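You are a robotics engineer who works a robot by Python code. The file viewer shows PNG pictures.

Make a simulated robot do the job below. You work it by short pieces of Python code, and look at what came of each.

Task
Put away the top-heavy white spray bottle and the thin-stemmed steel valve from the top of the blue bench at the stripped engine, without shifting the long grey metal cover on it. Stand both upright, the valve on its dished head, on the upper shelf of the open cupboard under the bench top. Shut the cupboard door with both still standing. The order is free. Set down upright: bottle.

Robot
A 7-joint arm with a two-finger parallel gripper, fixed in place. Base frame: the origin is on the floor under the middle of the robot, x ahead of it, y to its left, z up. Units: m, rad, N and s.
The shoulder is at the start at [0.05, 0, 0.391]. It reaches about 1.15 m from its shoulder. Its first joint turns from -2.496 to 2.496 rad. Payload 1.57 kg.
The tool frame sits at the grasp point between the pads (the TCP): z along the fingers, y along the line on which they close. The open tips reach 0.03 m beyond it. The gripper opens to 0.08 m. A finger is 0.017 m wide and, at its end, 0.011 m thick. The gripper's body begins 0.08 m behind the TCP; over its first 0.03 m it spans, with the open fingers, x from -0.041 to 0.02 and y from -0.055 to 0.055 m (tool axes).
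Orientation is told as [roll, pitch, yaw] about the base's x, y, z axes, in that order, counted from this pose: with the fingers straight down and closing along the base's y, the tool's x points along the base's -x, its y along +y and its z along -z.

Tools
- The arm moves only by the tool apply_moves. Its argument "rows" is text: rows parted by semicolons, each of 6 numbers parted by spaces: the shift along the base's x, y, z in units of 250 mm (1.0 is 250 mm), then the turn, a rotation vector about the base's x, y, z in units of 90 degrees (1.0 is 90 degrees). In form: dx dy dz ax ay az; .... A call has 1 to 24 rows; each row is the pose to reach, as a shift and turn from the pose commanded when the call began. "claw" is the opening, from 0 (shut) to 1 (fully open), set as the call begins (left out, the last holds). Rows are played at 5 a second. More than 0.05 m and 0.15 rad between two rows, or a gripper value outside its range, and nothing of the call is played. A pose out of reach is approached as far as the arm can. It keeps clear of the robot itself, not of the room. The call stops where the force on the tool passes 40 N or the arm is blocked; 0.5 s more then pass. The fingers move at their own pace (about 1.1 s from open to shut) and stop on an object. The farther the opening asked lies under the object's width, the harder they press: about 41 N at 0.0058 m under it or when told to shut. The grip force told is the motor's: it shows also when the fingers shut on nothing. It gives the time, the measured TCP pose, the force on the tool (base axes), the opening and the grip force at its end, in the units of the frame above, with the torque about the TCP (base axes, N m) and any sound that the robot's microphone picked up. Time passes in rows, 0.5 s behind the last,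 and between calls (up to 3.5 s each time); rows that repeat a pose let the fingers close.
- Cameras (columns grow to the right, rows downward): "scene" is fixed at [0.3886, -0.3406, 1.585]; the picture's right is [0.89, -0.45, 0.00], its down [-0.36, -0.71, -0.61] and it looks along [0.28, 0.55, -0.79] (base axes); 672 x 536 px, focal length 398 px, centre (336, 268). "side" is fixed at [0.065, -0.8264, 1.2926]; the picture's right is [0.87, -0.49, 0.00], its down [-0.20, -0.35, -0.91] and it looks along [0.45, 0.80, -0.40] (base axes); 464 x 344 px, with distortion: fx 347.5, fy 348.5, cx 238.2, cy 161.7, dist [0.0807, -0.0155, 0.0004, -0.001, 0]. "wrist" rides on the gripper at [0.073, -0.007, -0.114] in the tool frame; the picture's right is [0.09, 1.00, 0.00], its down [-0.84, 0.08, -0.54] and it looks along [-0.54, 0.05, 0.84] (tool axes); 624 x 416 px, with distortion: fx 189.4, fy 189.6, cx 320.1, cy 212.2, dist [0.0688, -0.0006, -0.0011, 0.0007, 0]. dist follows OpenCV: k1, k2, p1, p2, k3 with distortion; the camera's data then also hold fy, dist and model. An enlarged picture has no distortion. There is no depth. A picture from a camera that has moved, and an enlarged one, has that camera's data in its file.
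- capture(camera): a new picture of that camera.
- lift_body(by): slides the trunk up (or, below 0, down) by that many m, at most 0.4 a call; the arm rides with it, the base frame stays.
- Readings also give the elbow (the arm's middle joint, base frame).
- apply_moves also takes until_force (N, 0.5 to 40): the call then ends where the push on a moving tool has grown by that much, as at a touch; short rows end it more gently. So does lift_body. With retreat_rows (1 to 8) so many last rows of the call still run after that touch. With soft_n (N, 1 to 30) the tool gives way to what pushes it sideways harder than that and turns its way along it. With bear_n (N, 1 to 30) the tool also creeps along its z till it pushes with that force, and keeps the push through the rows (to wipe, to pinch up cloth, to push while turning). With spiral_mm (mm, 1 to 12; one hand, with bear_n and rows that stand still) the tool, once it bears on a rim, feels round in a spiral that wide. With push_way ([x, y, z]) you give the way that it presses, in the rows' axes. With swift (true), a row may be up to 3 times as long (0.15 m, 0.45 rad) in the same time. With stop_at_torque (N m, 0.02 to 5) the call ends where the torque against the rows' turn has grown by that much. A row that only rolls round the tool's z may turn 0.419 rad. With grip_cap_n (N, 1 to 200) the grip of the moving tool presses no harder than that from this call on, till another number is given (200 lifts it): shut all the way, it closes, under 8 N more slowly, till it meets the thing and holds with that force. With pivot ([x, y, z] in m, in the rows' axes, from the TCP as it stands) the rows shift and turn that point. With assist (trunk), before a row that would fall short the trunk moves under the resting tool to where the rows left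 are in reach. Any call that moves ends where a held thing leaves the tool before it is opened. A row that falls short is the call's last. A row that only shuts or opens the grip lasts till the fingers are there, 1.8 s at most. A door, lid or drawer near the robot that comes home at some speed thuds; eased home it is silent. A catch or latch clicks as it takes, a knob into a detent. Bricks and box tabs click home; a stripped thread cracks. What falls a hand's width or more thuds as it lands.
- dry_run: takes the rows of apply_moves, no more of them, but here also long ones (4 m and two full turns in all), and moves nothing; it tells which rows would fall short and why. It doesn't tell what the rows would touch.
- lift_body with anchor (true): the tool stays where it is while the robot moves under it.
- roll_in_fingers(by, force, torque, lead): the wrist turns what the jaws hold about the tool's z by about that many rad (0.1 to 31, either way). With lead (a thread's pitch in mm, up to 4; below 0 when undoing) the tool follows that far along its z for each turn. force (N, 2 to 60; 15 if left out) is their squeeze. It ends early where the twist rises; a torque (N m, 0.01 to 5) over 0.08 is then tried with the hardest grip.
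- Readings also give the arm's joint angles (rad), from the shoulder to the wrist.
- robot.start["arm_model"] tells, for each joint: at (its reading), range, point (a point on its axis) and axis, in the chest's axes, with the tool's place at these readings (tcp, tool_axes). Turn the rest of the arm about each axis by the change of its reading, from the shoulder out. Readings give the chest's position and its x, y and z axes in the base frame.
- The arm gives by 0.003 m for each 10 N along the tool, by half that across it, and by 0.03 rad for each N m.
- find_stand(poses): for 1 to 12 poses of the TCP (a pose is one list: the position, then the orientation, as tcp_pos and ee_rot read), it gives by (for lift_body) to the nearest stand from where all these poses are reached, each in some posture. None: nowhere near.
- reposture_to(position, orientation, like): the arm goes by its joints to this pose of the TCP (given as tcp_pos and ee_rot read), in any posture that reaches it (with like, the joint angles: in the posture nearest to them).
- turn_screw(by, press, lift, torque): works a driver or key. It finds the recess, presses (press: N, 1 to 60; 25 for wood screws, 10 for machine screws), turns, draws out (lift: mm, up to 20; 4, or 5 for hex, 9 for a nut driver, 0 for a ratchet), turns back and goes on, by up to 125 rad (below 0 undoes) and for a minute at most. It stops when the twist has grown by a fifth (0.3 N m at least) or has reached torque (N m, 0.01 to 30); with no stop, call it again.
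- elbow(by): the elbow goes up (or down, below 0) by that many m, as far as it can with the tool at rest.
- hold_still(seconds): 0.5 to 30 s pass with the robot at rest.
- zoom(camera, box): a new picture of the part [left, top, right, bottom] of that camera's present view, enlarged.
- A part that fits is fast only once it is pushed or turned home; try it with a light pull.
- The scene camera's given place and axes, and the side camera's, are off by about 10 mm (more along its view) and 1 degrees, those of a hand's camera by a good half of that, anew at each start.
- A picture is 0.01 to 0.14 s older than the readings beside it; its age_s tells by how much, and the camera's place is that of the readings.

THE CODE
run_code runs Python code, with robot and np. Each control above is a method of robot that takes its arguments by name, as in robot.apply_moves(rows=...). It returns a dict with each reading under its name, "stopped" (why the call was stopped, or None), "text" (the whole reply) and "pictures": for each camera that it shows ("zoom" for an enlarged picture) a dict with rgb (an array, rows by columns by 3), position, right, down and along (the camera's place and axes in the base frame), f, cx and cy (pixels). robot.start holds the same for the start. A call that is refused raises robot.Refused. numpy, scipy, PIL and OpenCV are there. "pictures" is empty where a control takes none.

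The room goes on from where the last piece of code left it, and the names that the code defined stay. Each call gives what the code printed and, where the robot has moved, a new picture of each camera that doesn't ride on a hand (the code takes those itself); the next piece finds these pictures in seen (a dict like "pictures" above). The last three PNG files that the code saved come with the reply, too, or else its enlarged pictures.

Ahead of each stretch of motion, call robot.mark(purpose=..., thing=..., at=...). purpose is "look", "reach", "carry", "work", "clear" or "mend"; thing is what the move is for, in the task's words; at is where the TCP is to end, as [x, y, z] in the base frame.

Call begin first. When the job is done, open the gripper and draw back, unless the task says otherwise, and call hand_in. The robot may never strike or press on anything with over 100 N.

Request:
begin()

```text
The code runs in /workdir/runs/start0.
time_s: 0.0
tcp_pos: [0.3863, -0.0855, 0.7368]
ee_rot: [0.0, 0.0, 0.001]
force: [0.1, -0.2, -0.3]
ft_torque: [0.0, -0.01, -0.01]
width: 0.08
grasp_force: 0.0
joint angles: [-0.073, -0.03, 0.171, 0.337, -0.358, 0.623, -0.005]
elbow: [0.1483, -0.0838, 0.9939]
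trunk travel left (down, up): [-0.111, 0.099]
chest position: [0.0012, 0.0009, 0.4759]
chest axes: [[1.0, 0.0, -0.0004], [0.0, 1.0, -0.0005], [0.0004, 0.0005, 1.0]]
at 0 s; pictures: scene, side
```

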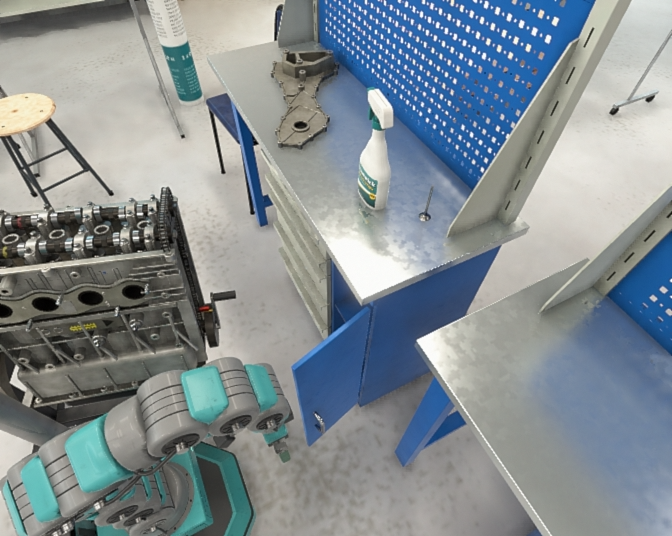

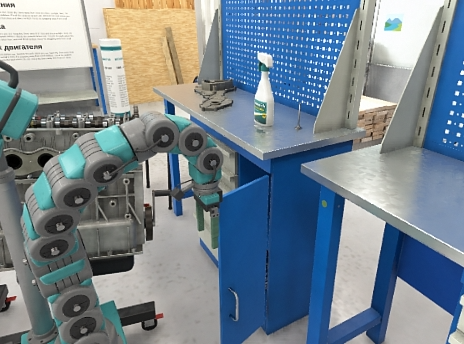

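```python
import pprint
s=robot.start
for k,v in s.items():
    if k=='pictures':
        for c,p in v.items():
            print(c,{a:(b if a!='rgb' else b.shape) for a,b in p.items()})
    else: pprint.pprint((k,v))
from PIL import Image
w=robot.capture(camera='wrist')
p=w['pictures']['wrist']
print({a:(b if a!='rgb' else b.shape) for a,b in p.items()})
Image.fromarray(p['rgb']).resize((1248,832),Image.LANCZOS).save('w.png')
Image.fromarray(s['pictures']['scene']['rgb']).resize((1344,1072),Image.LANCZOS).save('sc.png')
Image.fromarray(s['pictures']['side']['rgb']).resize((1392,1032),Image.LANCZOS).save('si.png')
```

```text
('stopped', None)
('text',
 'time_s: 0.0\n'
 'tcp_pos: [0.3863, -0.0855, 0.7368]\n'
 'ee_rot: [0.0, 0.0, 0.001]\n'
 'force: [0.1, -0.2, -0.3]\n'
 'ft_torque: [0.0, -0.01, -0.01]\n'
 'width: 0.08\n'
 'grasp_force: 0.0\n'
 'joint angles: [-0.073, -0.03, 0.171, 0.337, -0.358, 0.623, -0.005]\n'
 'elbow: [0.1483, -0.0838, 0.9939]\n'
 'trunk travel left (down, up): [-0.111, 0.099]\n'
 'chest position: [0.0012, 0.0009, 0.4759]\n'
 'chest axes: [[1.0, 0.0, -0.0004], [0.0, 1.0, -0.0005], [0.0004, 0.0005, '
 '1.0]]')
('time_s', 0.0)
('tcp_pos', [0.3863, -0.0855, 0.7368])
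('ee_rot', [0.0, 0.0, 0.001])
('force', [0.1, -0.2, -0.3])
('ft_torque', [0.0, -0.01, -0.01])
('width', 0.08)
('grasp_force', 0.0)
('joint angles', [-0.073, -0.03, 0.171, 0.337, -0.358, 0.623, -0.005])
('elbow', [0.1483, -0.0838, 0.9939])
('trunk travel left (down, up)', [-0.111, 0.099])
('chest position', [0.0012, 0.0009, 0.4759])
('chest axes',
 [[1.0, 0.0, -0.0004], [0.0, 1.0, -0.0005], [0.0004, 0.0005, 1.0]])
scene {'position': array([ 0.3886, -0.3406,  1.585 ]), 'right': array([ 0.8919, -0.4522,  0.    ]), 'down': array([-0.3577, -0.7055, -0.6118]), 'along': array([ 0.2766,  0.5456, -0.791 ]), 'f': 398.5, 'cx': 336.0, 'cy': 268.0, 'age_s': 0.044, 'rgb': (536, 672, 3)}
wrist {'position': array([ 0.3134, -0.0913,  0.853 ]), 'right': array([-0.0934,  0.9956,  0.0011]), 'down': array([0.8369, 0.0779, 0.5418]), 'along': array([ 0.5394,  0.0515, -0.8405]), 'f': 189.4, 'cx': 320.1, 'cy': 212.2, 'fy': 189.6, 'dist': array([ 0.0688, -0.0006, -0.0011,  0.0007,  0.    ]), 'model': 'radial', 'age_s': 0.025, 'rgb': (416, 624, 3)}
side {'position': array([ 0.065 , -0.8264,  1.2926]), 'right': array([ 0.8717, -0.49  ,  0.    ]), 'down': array([-0.1982, -0.3527, -0.9145]), 'along': array([ 0.4481,  0.7972, -0.4046]), 'f': 347.5, 'cx': 238.2, 'cy': 161.7, 'fy': 348.5, 'dist': array([ 0.0807, -0.0155,  0.0004, -0.001 ,  0.    ]), 'model': 'radial', 'age_s': 0.026, 'rgb': (344, 464, 3)}
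('arm_model',
 {'at': [-0.07383, -0.03019, 0.17174, 0.33667, -0.35849, 0.62396, -0.00506],
  'axis': [[0.0004, 0.0005, -1.0],
           [-0.2215, 2.9918, 0.0013],
           [1.9863, 0.147, 0.1812],
           [-0.3998, 3.7463, 1.3436],
           [0.9549, -0.0046, 0.297],
           [0.0136, 3.0, 0.0026],
           [0.0005, 0.0009, -1.0]],
  'point': [[0.0499, -0.0002, -0.0847],
            [0.0433, -0.0008, 0.1441],
            [0.0313, -0.0141, 0.2863],
            [0.1459, -0.0849, 0.5179],
            [0.2146, -0.0852, 0.5393],
            [0.3853, -0.0859, 0.4768],
            [0.3853, -0.0859, 0.4168]],
  'range': [[-2.46091, 2.46091],
            [-0.41888, 0.64577],
            [-0.62832, 0.62832],
            [-0.29671, 0.64577],
            [-2.86234, 2.86234],
            [-0.68068, 0.68068],
            [-3.00197, 3.00197]],
  'slides': [False, False, False, False, False, False, False],
  'tcp': [0.3854, -0.0857, 0.2618],
  'tool_axes': [[-1.0, -0.0006, -0.0005],
                [-0.0006, 1.0, 0.0009],
                [0.0005, 0.0009, -1.0]]})
{'position': array([ 0.3134, -0.0913,  0.853 ]), 'right': array([-0.0934,  0.9956,  0.0011]), 'down': array([0.8369, 0.0779, 0.5418]), 'along': array([ 0.5394,  0.0515, -0.8405]), 'f': 189.4, 'cx': 320.1, 'cy': 212.2, 'fy': 189.6, 'dist': array([ 0.0688, -0.0006, -0.0011,  0.0007,  0.    ]), 'model': 'radial', 'age_s': 0.025, 'rgb': (416, 624, 3)}
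at 0 s; pictures: w.png, sc.png, si.png
```

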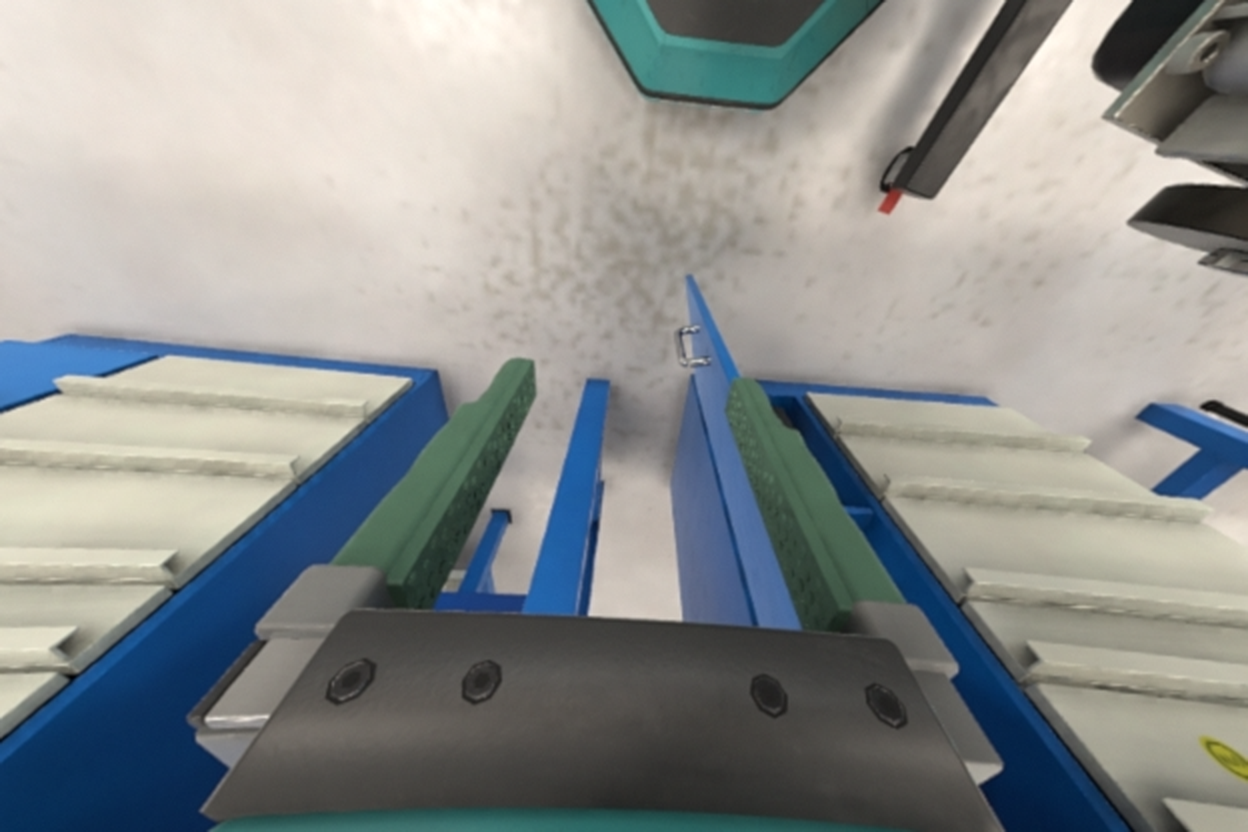

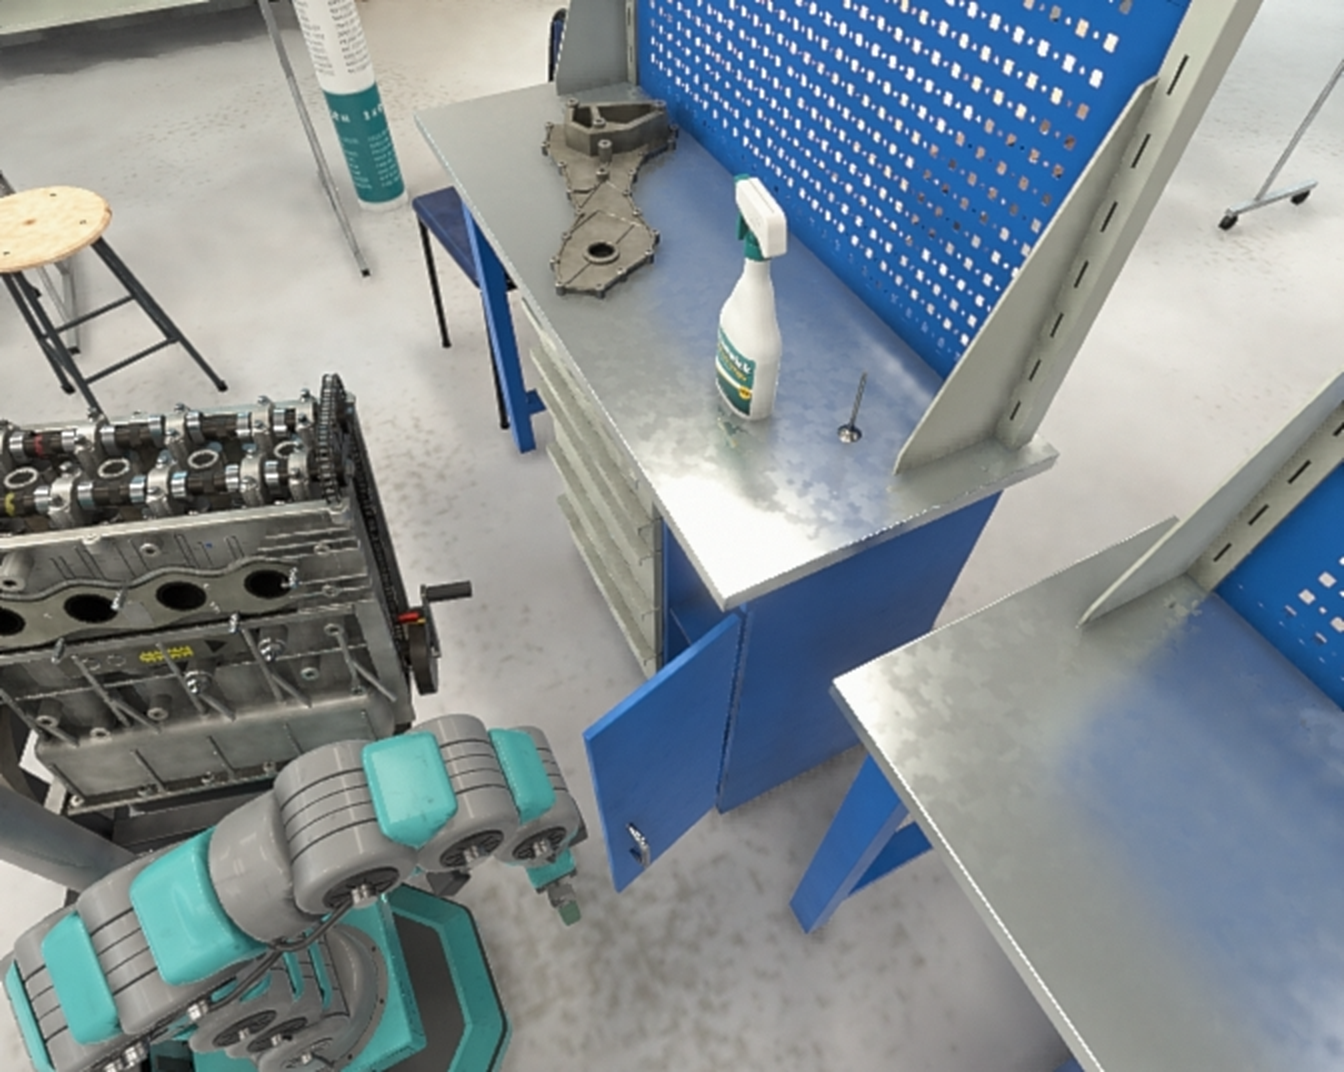

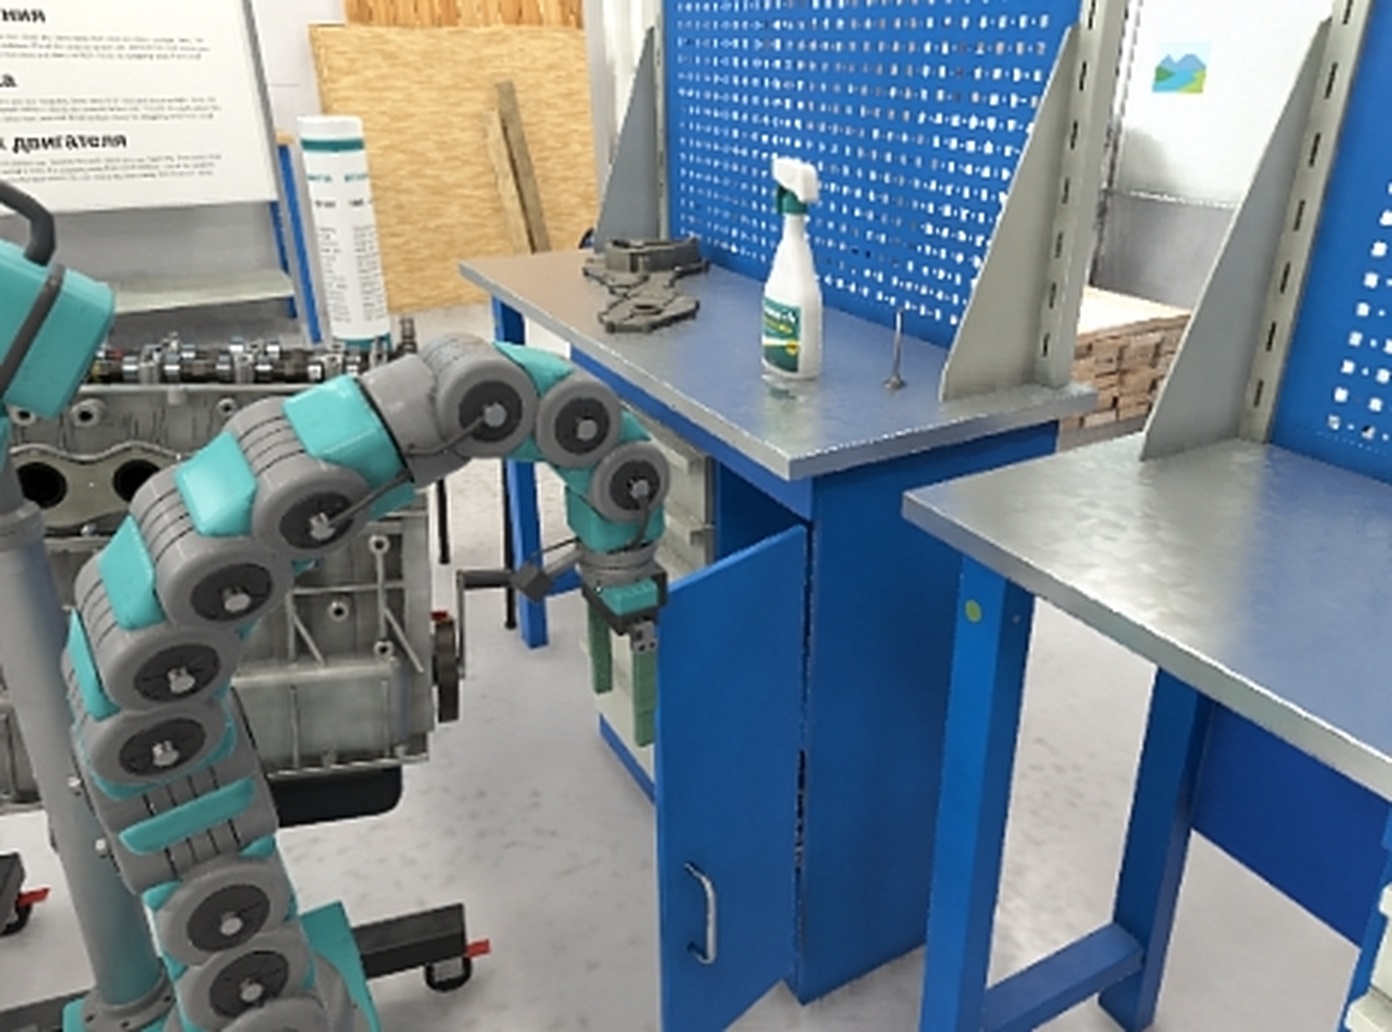

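```python
import cv2
Z={}
def zoom(cam,box,name):
    r=robot.zoom(camera=cam,box=box)
    p=r['pictures']['zoom']; Z[name]=p
    Image.fromarray(p['rgb']).save(name+'.png')
    print(name,{a:(b if a!='rgb' else b.shape) for a,b in p.items()})
    return p
zoom('scene',[330,80,470,230],'z1')
zoom('side',[230,45,320,140],'z2')
zoom('scene',[270,240,450,460],'z3')
```

```text
z1 {'position': array([ 0.3886, -0.3406,  1.585 ]), 'right': array([ 0.8919, -0.4522,  0.    ]), 'down': array([-0.3577, -0.7055, -0.6118]), 'along': array([ 0.2766,  0.5456, -0.791 ]), 'f': 1423.9, 'cx': 107.3, 'cy': 671.8, 'age_s': 0.044, 'rgb': (536, 672, 3)}
z2 {'position': array([ 0.065 , -0.8264,  1.2926]), 'right': array([ 0.8717, -0.49  ,  0.    ]), 'down': array([-0.1982, -0.3527, -0.9145]), 'along': array([ 0.4481,  0.7972, -0.4046]), 'f': 1288.9, 'cx': 96.1, 'cy': 427.7, 'age_s': 0.026, 'rgb': (348, 464, 3)}
z3 {'position': array([ 0.3886, -0.3406,  1.585 ]), 'right': array([ 0.8919, -0.4522,  0.    ]), 'down': array([-0.3577, -0.7055, -0.6118]), 'along': array([ 0.2766,  0.5456, -0.791 ]), 'f': 970.9, 'cx': 277.5, 'cy': 68.2, 'age_s': 0.044, 'rgb': (536, 672, 3)}
at 0 s; pictures: z1.png, z2.png, z3.png
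```

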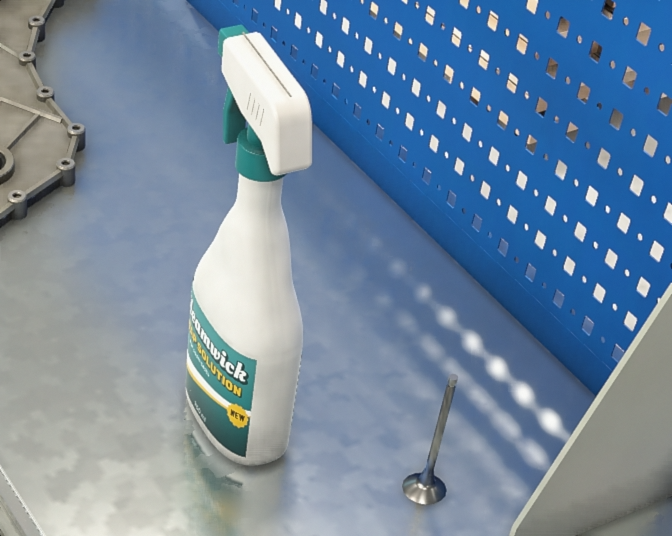

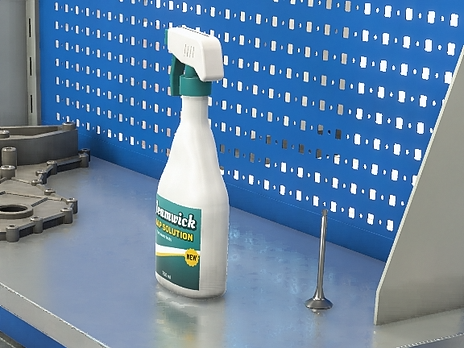

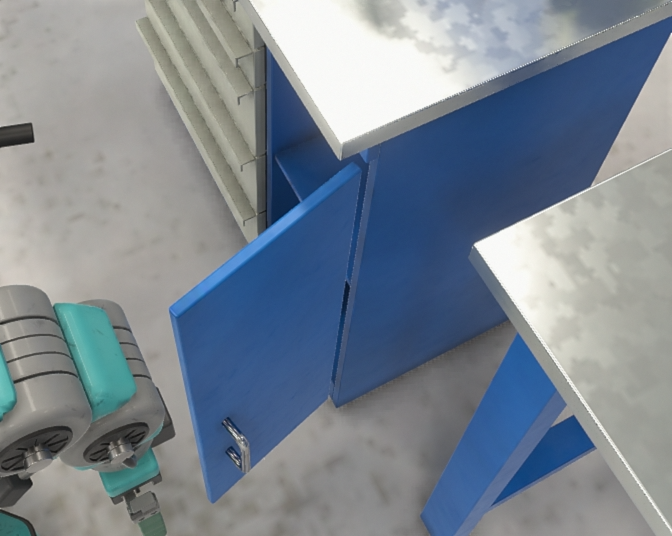

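```python
zoom('side',[190,135,310,225],'z4')
zoom('side',[190,254,310,344],'z5')
zoom('wrist',[310,120,530,320],'z6')
for n in ['z4','z5','z6']:
    im=Image.fromarray(Z[n]['rgb']); im.resize((im.width*2,im.height*2),Image.LANCZOS).save(n+'.png')
```

```text
z4 {'position': array([ 0.065 , -0.8264,  1.2926]), 'right': array([ 0.8717, -0.49  ,  0.    ]), 'down': array([-0.1982, -0.3527, -0.9145]), 'along': array([ 0.4481,  0.7972, -0.4046]), 'f': 1347.4, 'cx': 186.5, 'cy': 103.5, 'age_s': 0.026, 'rgb': (348, 464, 3)}
z5 {'position': array([ 0.065 , -0.8264,  1.2926]), 'right': array([ 0.8717, -0.49  ,  0.    ]), 'down': array([-0.1982, -0.3527, -0.9145]), 'along': array([ 0.4481,  0.7972, -0.4046]), 'f': 1354.9, 'cx': 186.2, 'cy': -351.2, 'age_s': 0.026, 'rgb': (348, 464, 3)}
z6 {'position': array([ 0.3134, -0.0913,  0.853 ]), 'right': array([-0.0934,  0.9956,  0.0011]), 'down': array([0.8369, 0.0779, 0.5418]), 'along': array([ 0.5394,  0.0515, -0.8405]), 'f': 399.6, 'cx': 116.5, 'cy': 191.0, 'age_s': 0.025, 'rgb': (414, 624, 3)}
at 0 s; pictures: z4.png, z5.png, z6.png
```

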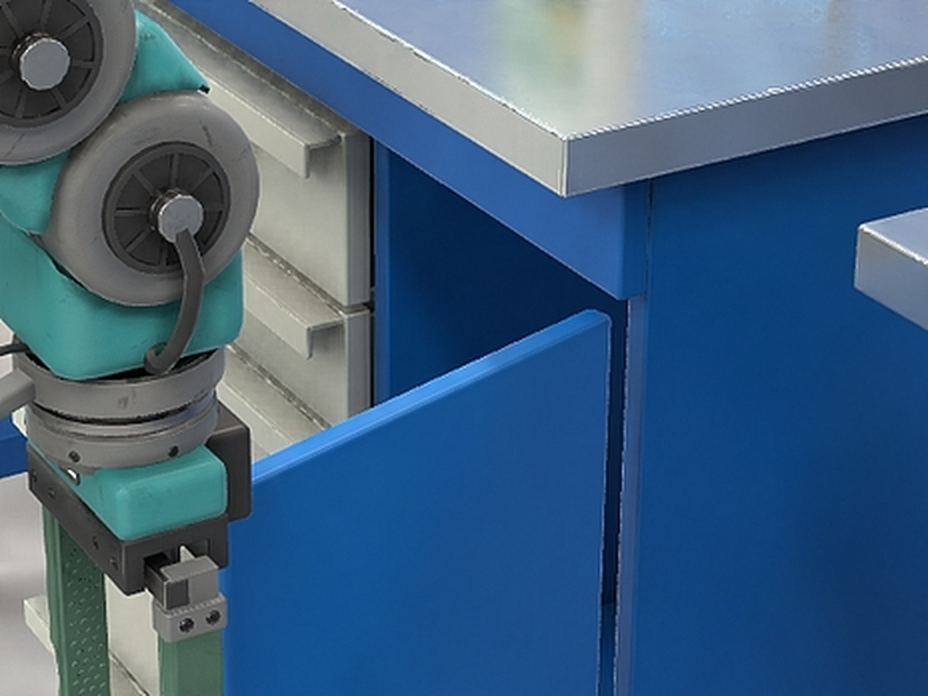

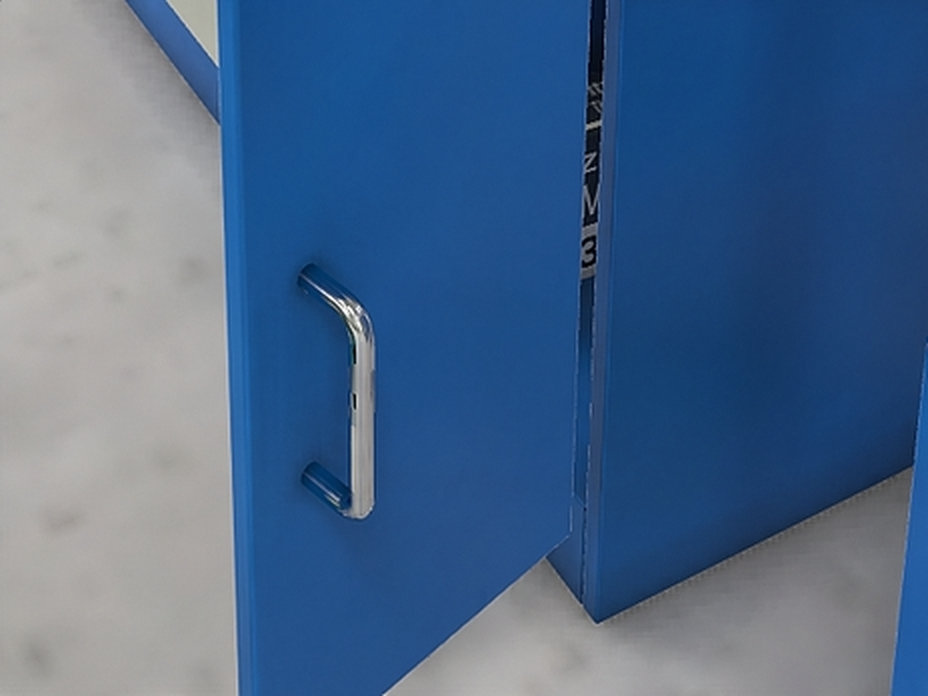

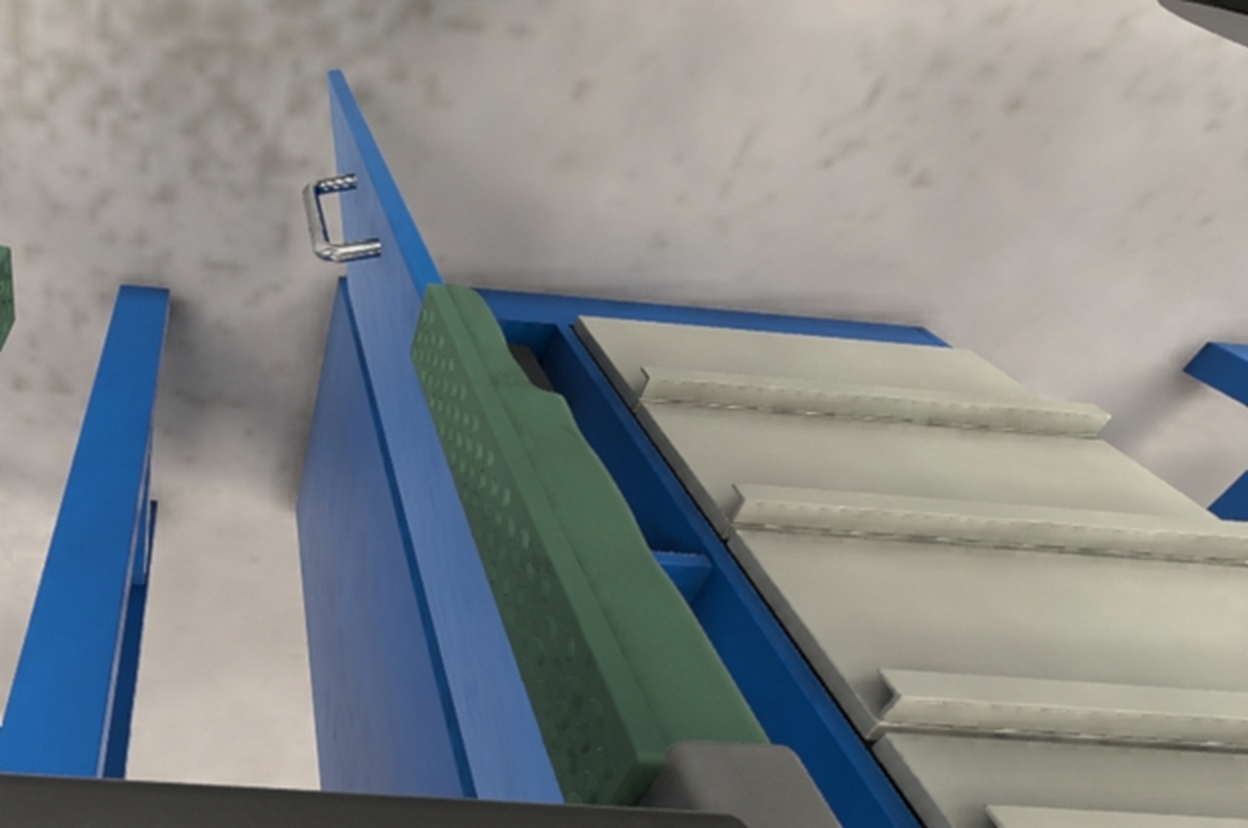

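```python
P0=s['pictures']
def ray(p,u,v):
    fx=p['f']; fy=p.get('fy',fx)
    if 'dist' in p and p['dist'] is not None:
        K=np.array([[fx,0,p['cx']],[0,fy,p['cy']],[0,0,1]])
        x,y=cv2.undistortPoints(np.array([[[u,v]]],float),K,np.array(p['dist'],float))[0,0]
    else:
        x=(u-p['cx'])/fx; y=(v-p['cy'])/fy
    d=x*np.array(p['right'])+y*np.array(p['down'])+np.array(p['along'])
    return np.array(p['position'],float),d/np.linalg.norm(d)
def proj(p,X):
    X=np.atleast_2d(np.array(X,float))-p['position']
    c=np.stack([X@p['right'],X@p['down'],X@p['along']],1)
    fx=p['f']; fy=p.get('fy',fx)
    K=np.array([[fx,0,p['cx']],[0,fy,p['cy']],[0,0,1]])
    d=np.array(p['dist'],float) if p.get('dist') is not None else np.zeros(5)
    return cv2.projectPoints(c,np.zeros(3),np.zeros(3),K,d)[0][:,0]
def tri(*obs):
    A=np.zeros((3,3));b=np.zeros(3);rs=[ray(*o) for o in obs]
    for o,d in rs:
        M=np.eye(3)-np.outer(d,d);A+=M;b+=M@o
    X=np.linalg.solve(A,b)
    return X.round(4),[round(float(np.linalg.norm(np.cross(X-o,d))),4) for o,d in rs]
def onpl(p,u,v,ax,val):
    o,d=ray(p,u,v); return (o+d*(val-o[ax])/d[ax]).round(4)
print('valve top',tri((Z['z1'],453,378),(Z['z2'],325,210)))
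print('valve base',tri((Z['z1'],424,489),(Z['z2'],319,304)))
print('bench corner top',tri((Z['z3'],342,146),(Z['z4'],566/2,138/2)))
print('bench corner bot',tri((Z['z3'],341,159),(Z['z4'],566/2,196/2)))
print('door hinge top',tri((Z['z3'],360,168),(Z['z4'],609/2,319/2)))
print('door free top',tri((Z['z3'],177,316),(P0['side'],668/3,590/3)))
print('cupb floor corner',tri((Z['z3'],337,407),(Z['z5'],598/2,623/2),(Z['z6'],341/2,278/2)))
print('handle top',tri((Z['z3'],226,422),(Z['z5'],307/2,277/2),(Z['z6'],380/2,247/2)))
print('handle bot',tri((Z['z3'],230,451),(Z['z5'],311/2,474/2),(Z['z6'],355/2,181/2)))
print('bench2 corner',tri((Z['z3'],474,244),(Z['z4'],859/2,227/2)))
print('collar bottom',tri((Z['z1'],260,170),(Z['z2'],195,93)))
print('nozzle',tri((Z['z1'],230,35),(Z['z2'],172,33)))
print('far corner',tri((P0['scene'],415/2,112/2),(P0['side'],460/3,262/3)))
print('back corner',tri((P0['scene'],1057/2,453/2),(P0['side'],1096/3,393/3)))
```

```text
valve top (array([0.9241, 0.2106, 0.9555]), [0.0014, 0.0014])
valve base (array([0.9238, 0.2103, 0.8524]), [0.0004, 0.0004])
bench corner top (array([0.6556, 0.0577, 0.8557]), [0.0004, 0.0004])
bench corner bot (array([0.6587, 0.0613, 0.8267]), [0.0007, 0.0007])
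door hinge top (array([0.6992, 0.0848, 0.7478]), [0.0014, 0.0014])
door free top (array([0.4747, 0.013 , 0.7641]), [0.0066, 0.0066])
cupb floor corner (array([ 0.7234,  0.0878, -0.0367]), [0.0101, 0.0041, 0.0072])
handle top (array([0.5082, 0.0264, 0.3751]), [0.0058, 0.0019, 0.0041])
handle bot (array([0.5083, 0.0269, 0.2511]), [0.0065, 0.0024, 0.0048])
bench2 corner (array([ 0.7058, -0.0768,  0.856 ]), [0.0001, 0.0001])
collar bottom (array([0.8385, 0.3343, 1.0646]), [0.0009, 0.0009])
nozzle (array([0.8514, 0.4022, 1.1179]), [0.0009, 0.0009])
far corner (array([0.6872, 1.4026, 0.8207]), [0.0062, 0.0062])
back corner (array([1.1424, 0.0675, 0.8463]), [0.0025, 0.0025])
at 0 s; pictures: none, as the robot has not moved
```

```python
def show(p,name,sc=2,pts=None,lines=None,gain=None):
    a=p['rgb']
    if gain: a=(255*(a/255.)**gain).astype(np.uint8)
    im=cv2.resize(a,None,fx=sc,fy=sc,interpolation=cv2.INTER_CUBIC)
    if pts is not None:
        for i,q in enumerate(proj(p,pts)):
            q=q*sc
            if np.all(np.abs(q)<1e4):
                c=tuple(int(round(x)) for x in q)
                cv2.drawMarker(im,c,(255,0,0),cv2.MARKER_CROSS,10,1); cv2.putText(im,str(i),(c[0]+4,c[1]-4),0,0.45,(255,0,0),1)
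    if lines is not None:
        for A,B in lines:
            L=np.linspace(A,B,30); 
            L=L[(L-p['position'])@p['along']>0.02]
            if len(L)<2: continue
            q=proj(p,L)*sc
            q=q[np.all(np.abs(q)<5e3,1)]
            if len(q)>1: cv2.polylines(im,[np.round(q).astype(np.int32)],False,(255,0,255),1,cv2.LINE_AA)
    Image.fromarray(im).save(name+'.png')
def zoom(cam,box,name,sc=2,**k):
    r=robot.zoom(camera=cam,box=box)
    p=r['pictures']['zoom']; Z[name]=p
    show(p,name,sc,**k)
    return p
am=s['arm_model']; ch=np.array(s['chest position']); CA=np.array(s['chest axes'])
pts=np.array(am['point'])@CA+ch
t=np.array(s['tcp_pos'])
tips=[t+[0,0.04,-0.03],t+[0,-0.04,-0.03],t+[0,0.051,-0.03],t+[0,-0.051,-0.03],t]
zoom('side',[0,100,240,344],'a1',3,pts=pts)
zoom('side',[165,175,245,255],'a2',3,pts=tips)
zoom('scene',[200,385,312,475],'a3',2,pts=tips)
```

```text
at 0 s; pictures: a1.png, a2.png, a3.png
```

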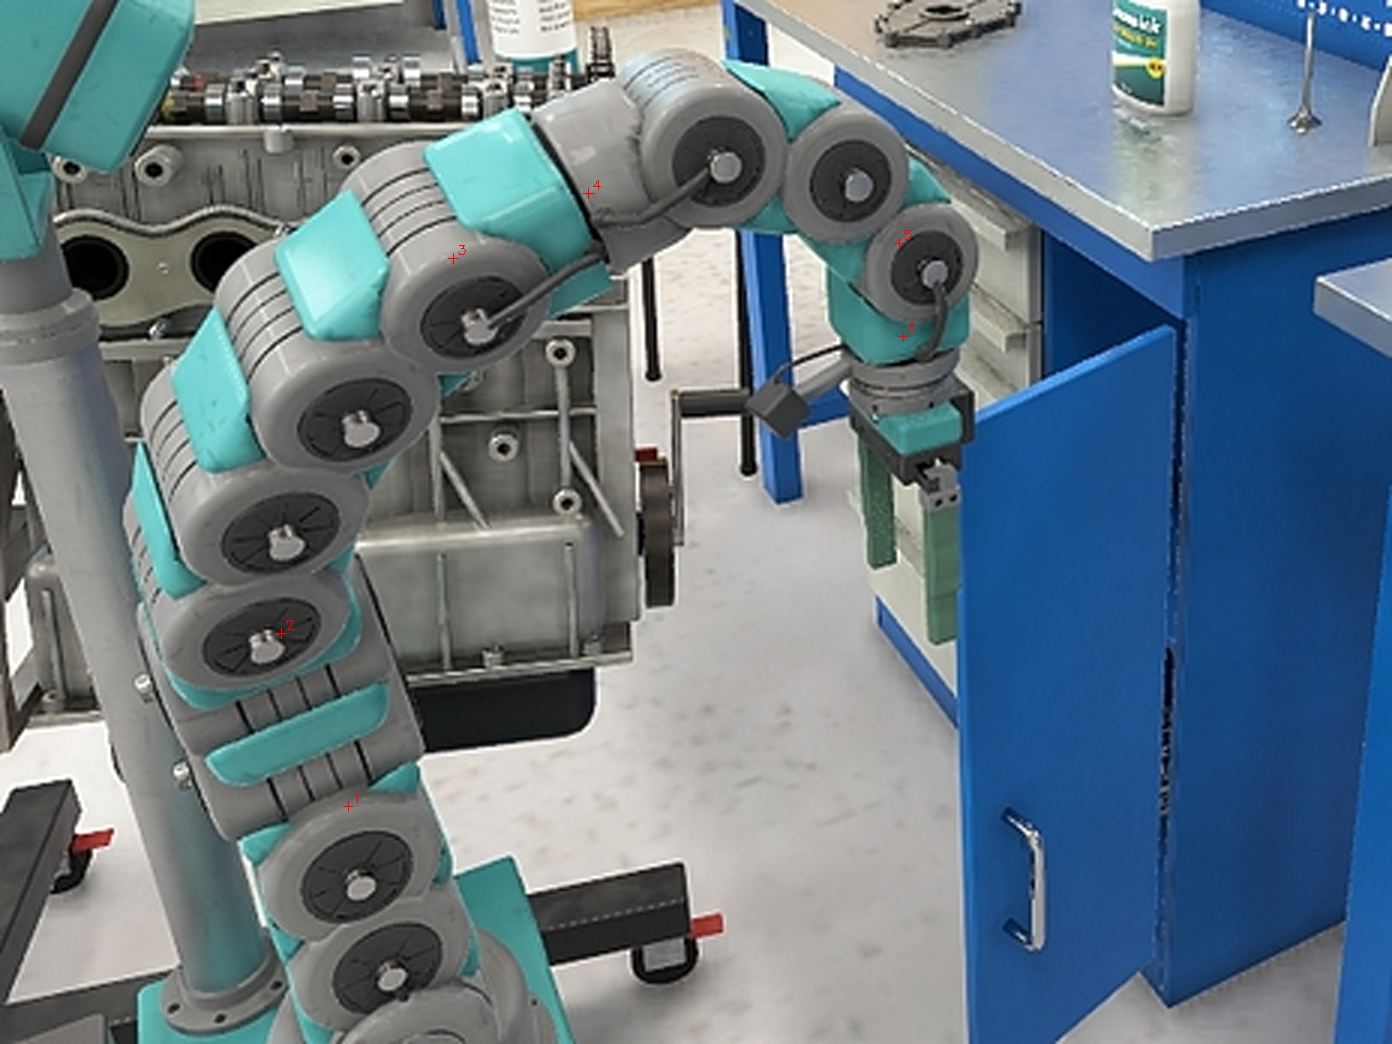

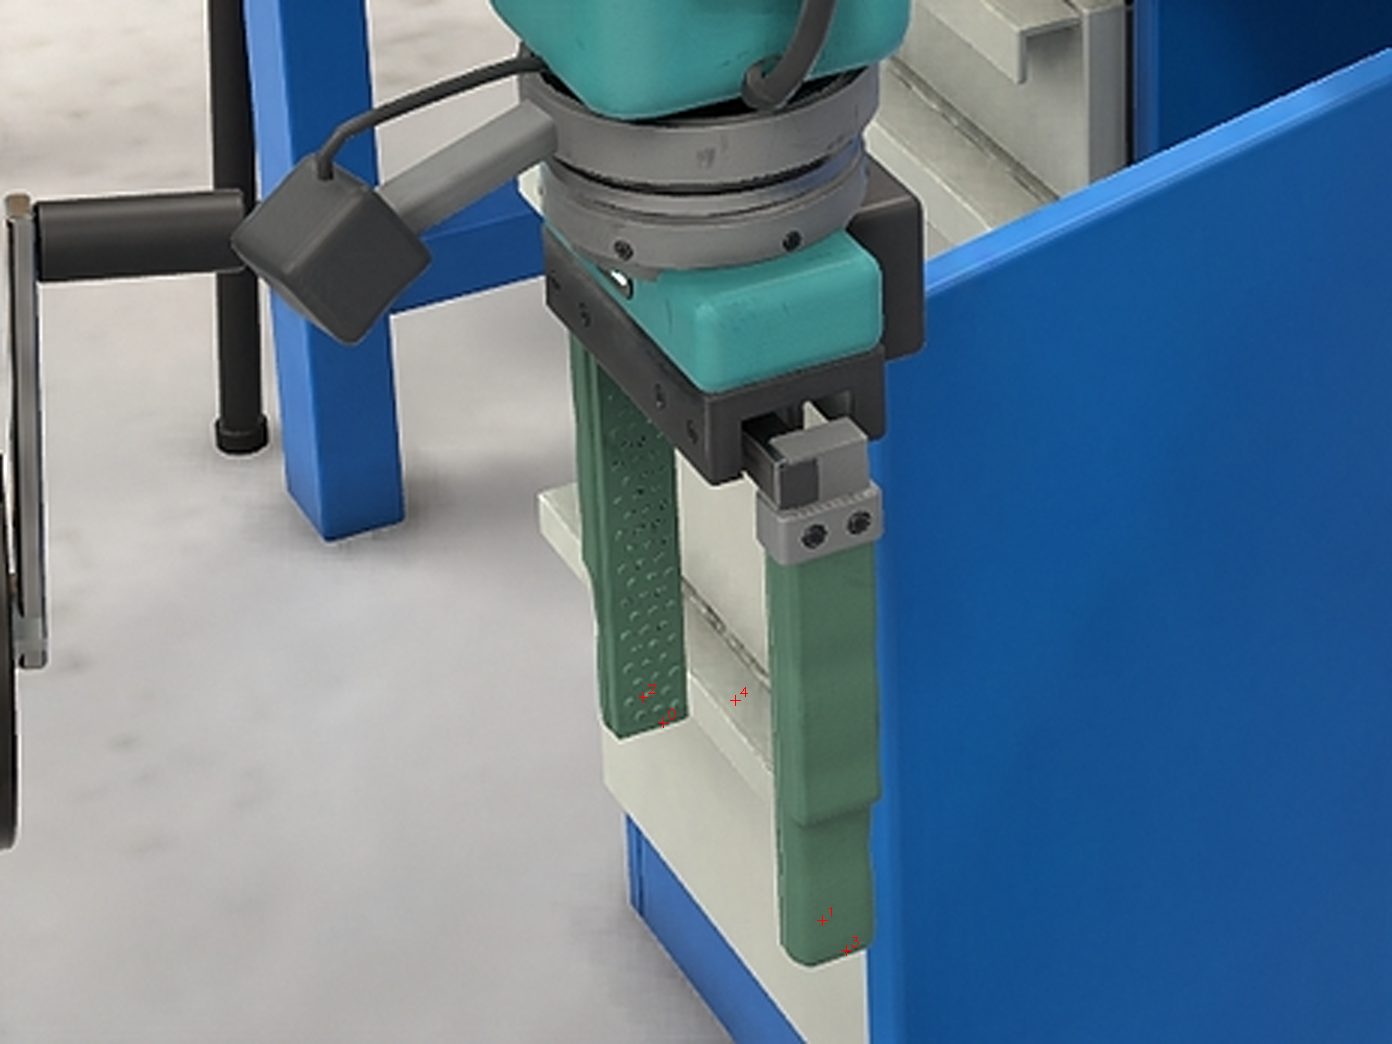

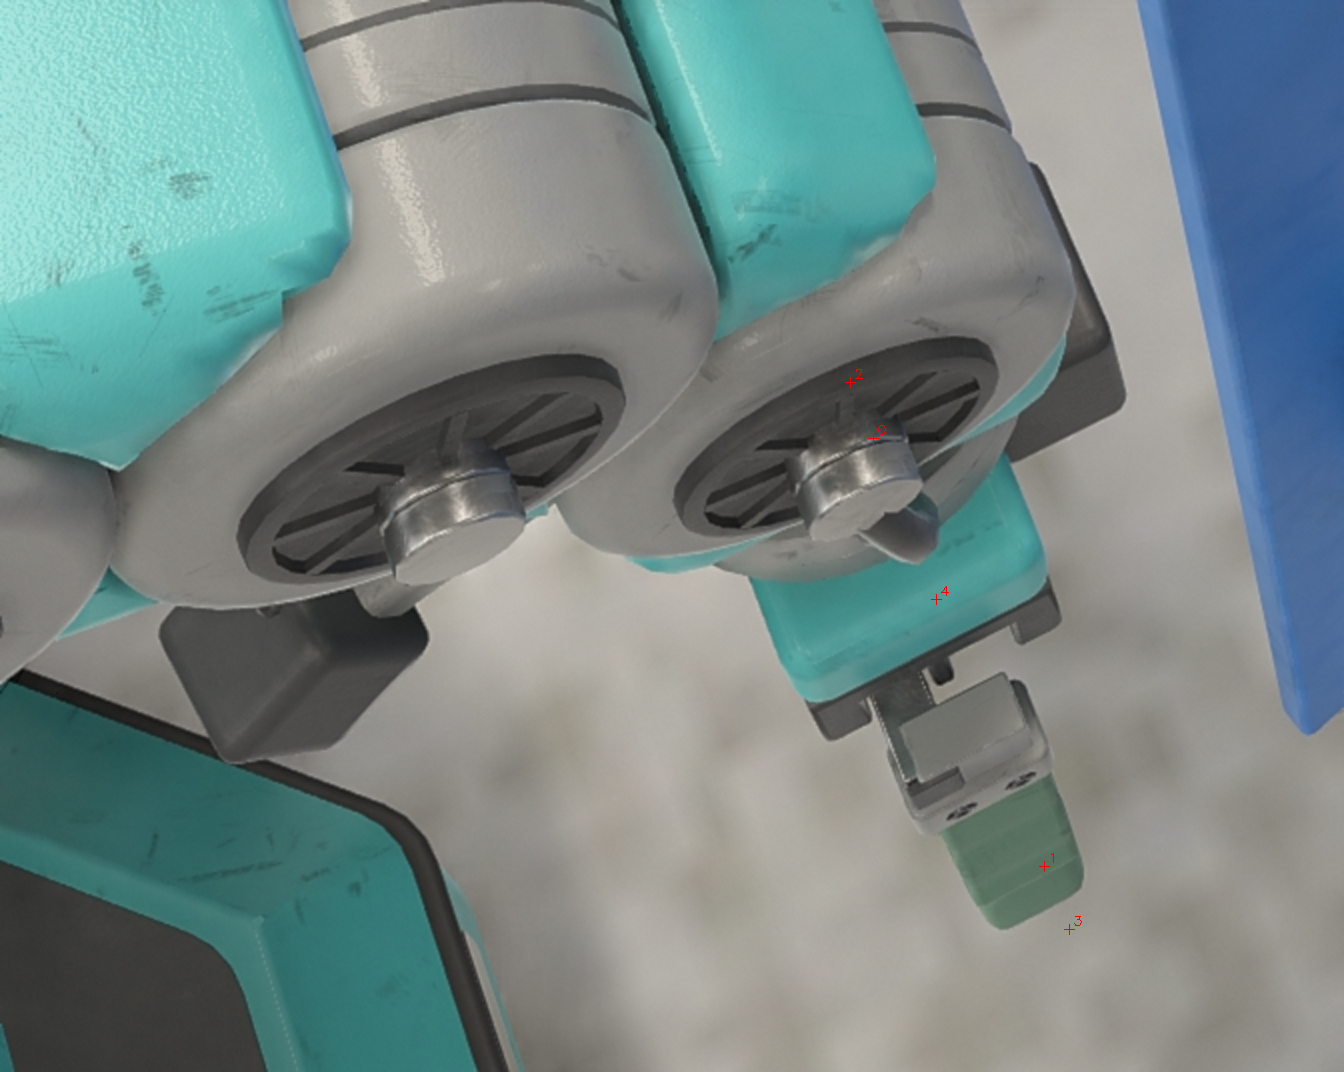

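```python
MOS={}
def mosaic(name,items,half=14,T=330,cols=4,gain=None):
    rows=(len(items)+cols-1)//cols
    M=np.zeros((rows*T,cols*T,3),np.uint8); tiles=[]
    full={}
    for i,it in enumerate(items):
        cam,u,v=it[:3]; h=it[3] if len(it)>3 else half
        if cam not in full: full[cam]=robot.capture(camera=cam)['pictures'][cam]
        F=full[cam]; H,W=F['rgb'].shape[:2]
        bh=max(H/6,2.3*h); bw=bh*W/H
        l=int(np.clip(u-bw/2,0,W-bw)); t=int(np.clip(v-bh/2,0,H-bh))
        p=robot.zoom(camera=cam,box=[l,t,int(l+bw),int(t+bh)])['pictures']['zoom']
        o,d=ray(F,u,v); c=proj(p,o+d)[0]
        k=T/(2*h)*F['f']/p['f']
        A=np.array([[k,0,T/2-k*c[0]],[0,k,T/2-k*c[1]]])
        a=p['rgb']
        if gain: a=(255*(a/255.)**gain).astype(np.uint8)
        tile=cv2.warpAffine(a,A,(T,T),flags=cv2.INTER_CUBIC)
        x0=(i%cols)*T;y0=(i//cols)*T
        cv2.putText(tile,f'{i} {cam}',(4,14),0,0.45,(255,0,0),1); cv2.rectangle(tile,(0,0),(T-1,T-1),(0,0,0),1)
        M[y0:y0+T,x0:x0+T]=tile
        q={a:p[a] for a in ['position','right','down','along']}
        q.update(f=p['f']*k,cx=k*p['cx']+A[0,2]+x0,cy=k*p['cy']+A[1,2]+y0,cam=cam)
        tiles.append(q)
    MOS[name]=(tiles,T,cols,M)
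    Image.fromarray(M).save(name+'.png')
def mo(name,u,v):
    tiles,T,cols,M=MOS[name]
    return (tiles[int(v//T)*cols+int(u//T)],u,v)
mosaic('m1',[('scene',362,300),('side',263,155),('scene',208,57),('side',154,88),
 ('scene',527,228),('side',364,132),('scene',417,341),('side',302,167),
 ('scene',360,406),('side',267,333),('wrist',346,188),('wrist',345,138)])
mosaic('m2',[('scene',319,421,18),('side',234,304,22),('wrist',346,174),('wrist',298,191),
 ('scene',403,462),('scene',263,224),('side',178,214),('wrist',575,205),
 ('scene',294,368),('side',221,196),('scene',368,308),('side',267,175)])
```

```text
at 0 s; pictures: m1.png, m2.png
```

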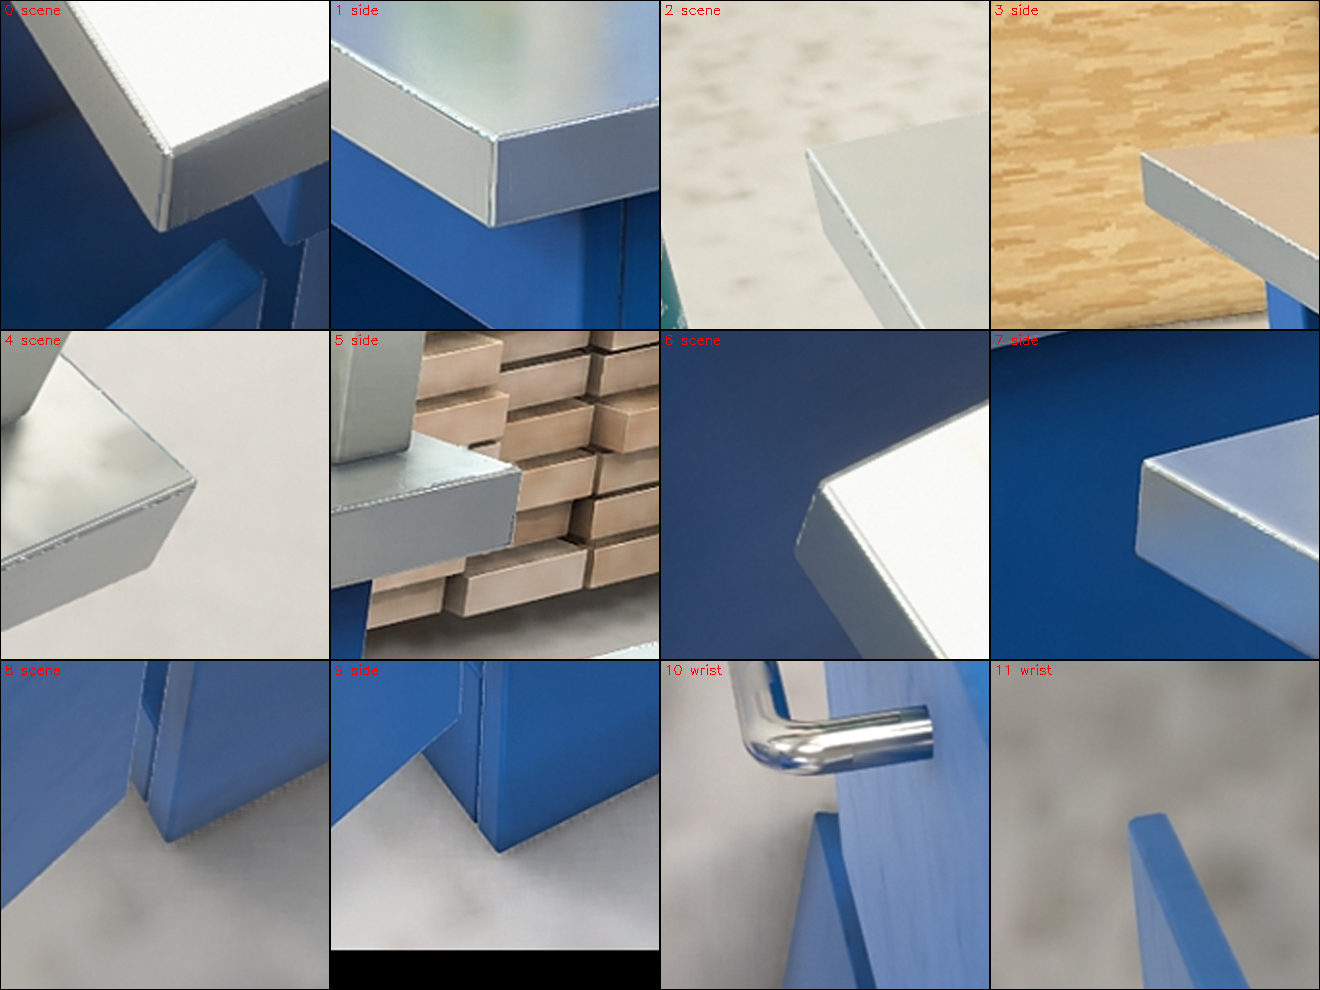

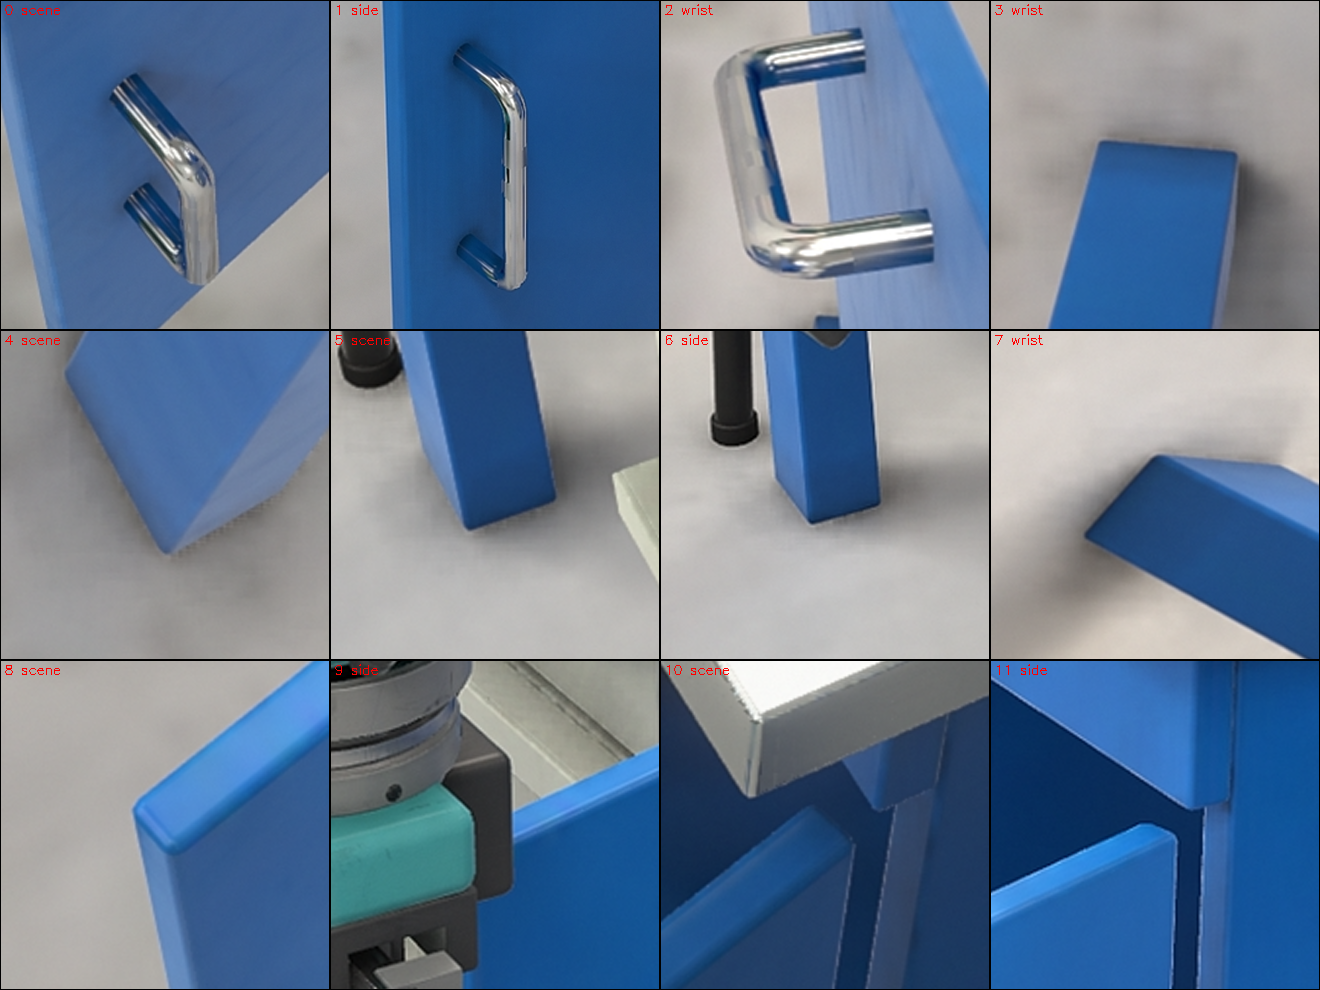

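```python
from scipy.spatial.transform import Rotation as Rot
from scipy.optimize import least_squares
R0=np.diag([-1.,1,-1])
def toolR(rpy): return Rot.from_euler('xyz',rpy).as_matrix()@R0
Rt=toolR(s['ee_rot'])
tp=[t+Rt@np.array([a,b,0.03]) for b in (-0.051,-0.04,0.04,0.051) for a in (0.0085,-0.0085)]
zoom('wrist',[235,155,405,265],'wf',2,pts=tp)
```

```text
at 0 s; pictures: wf.png
```

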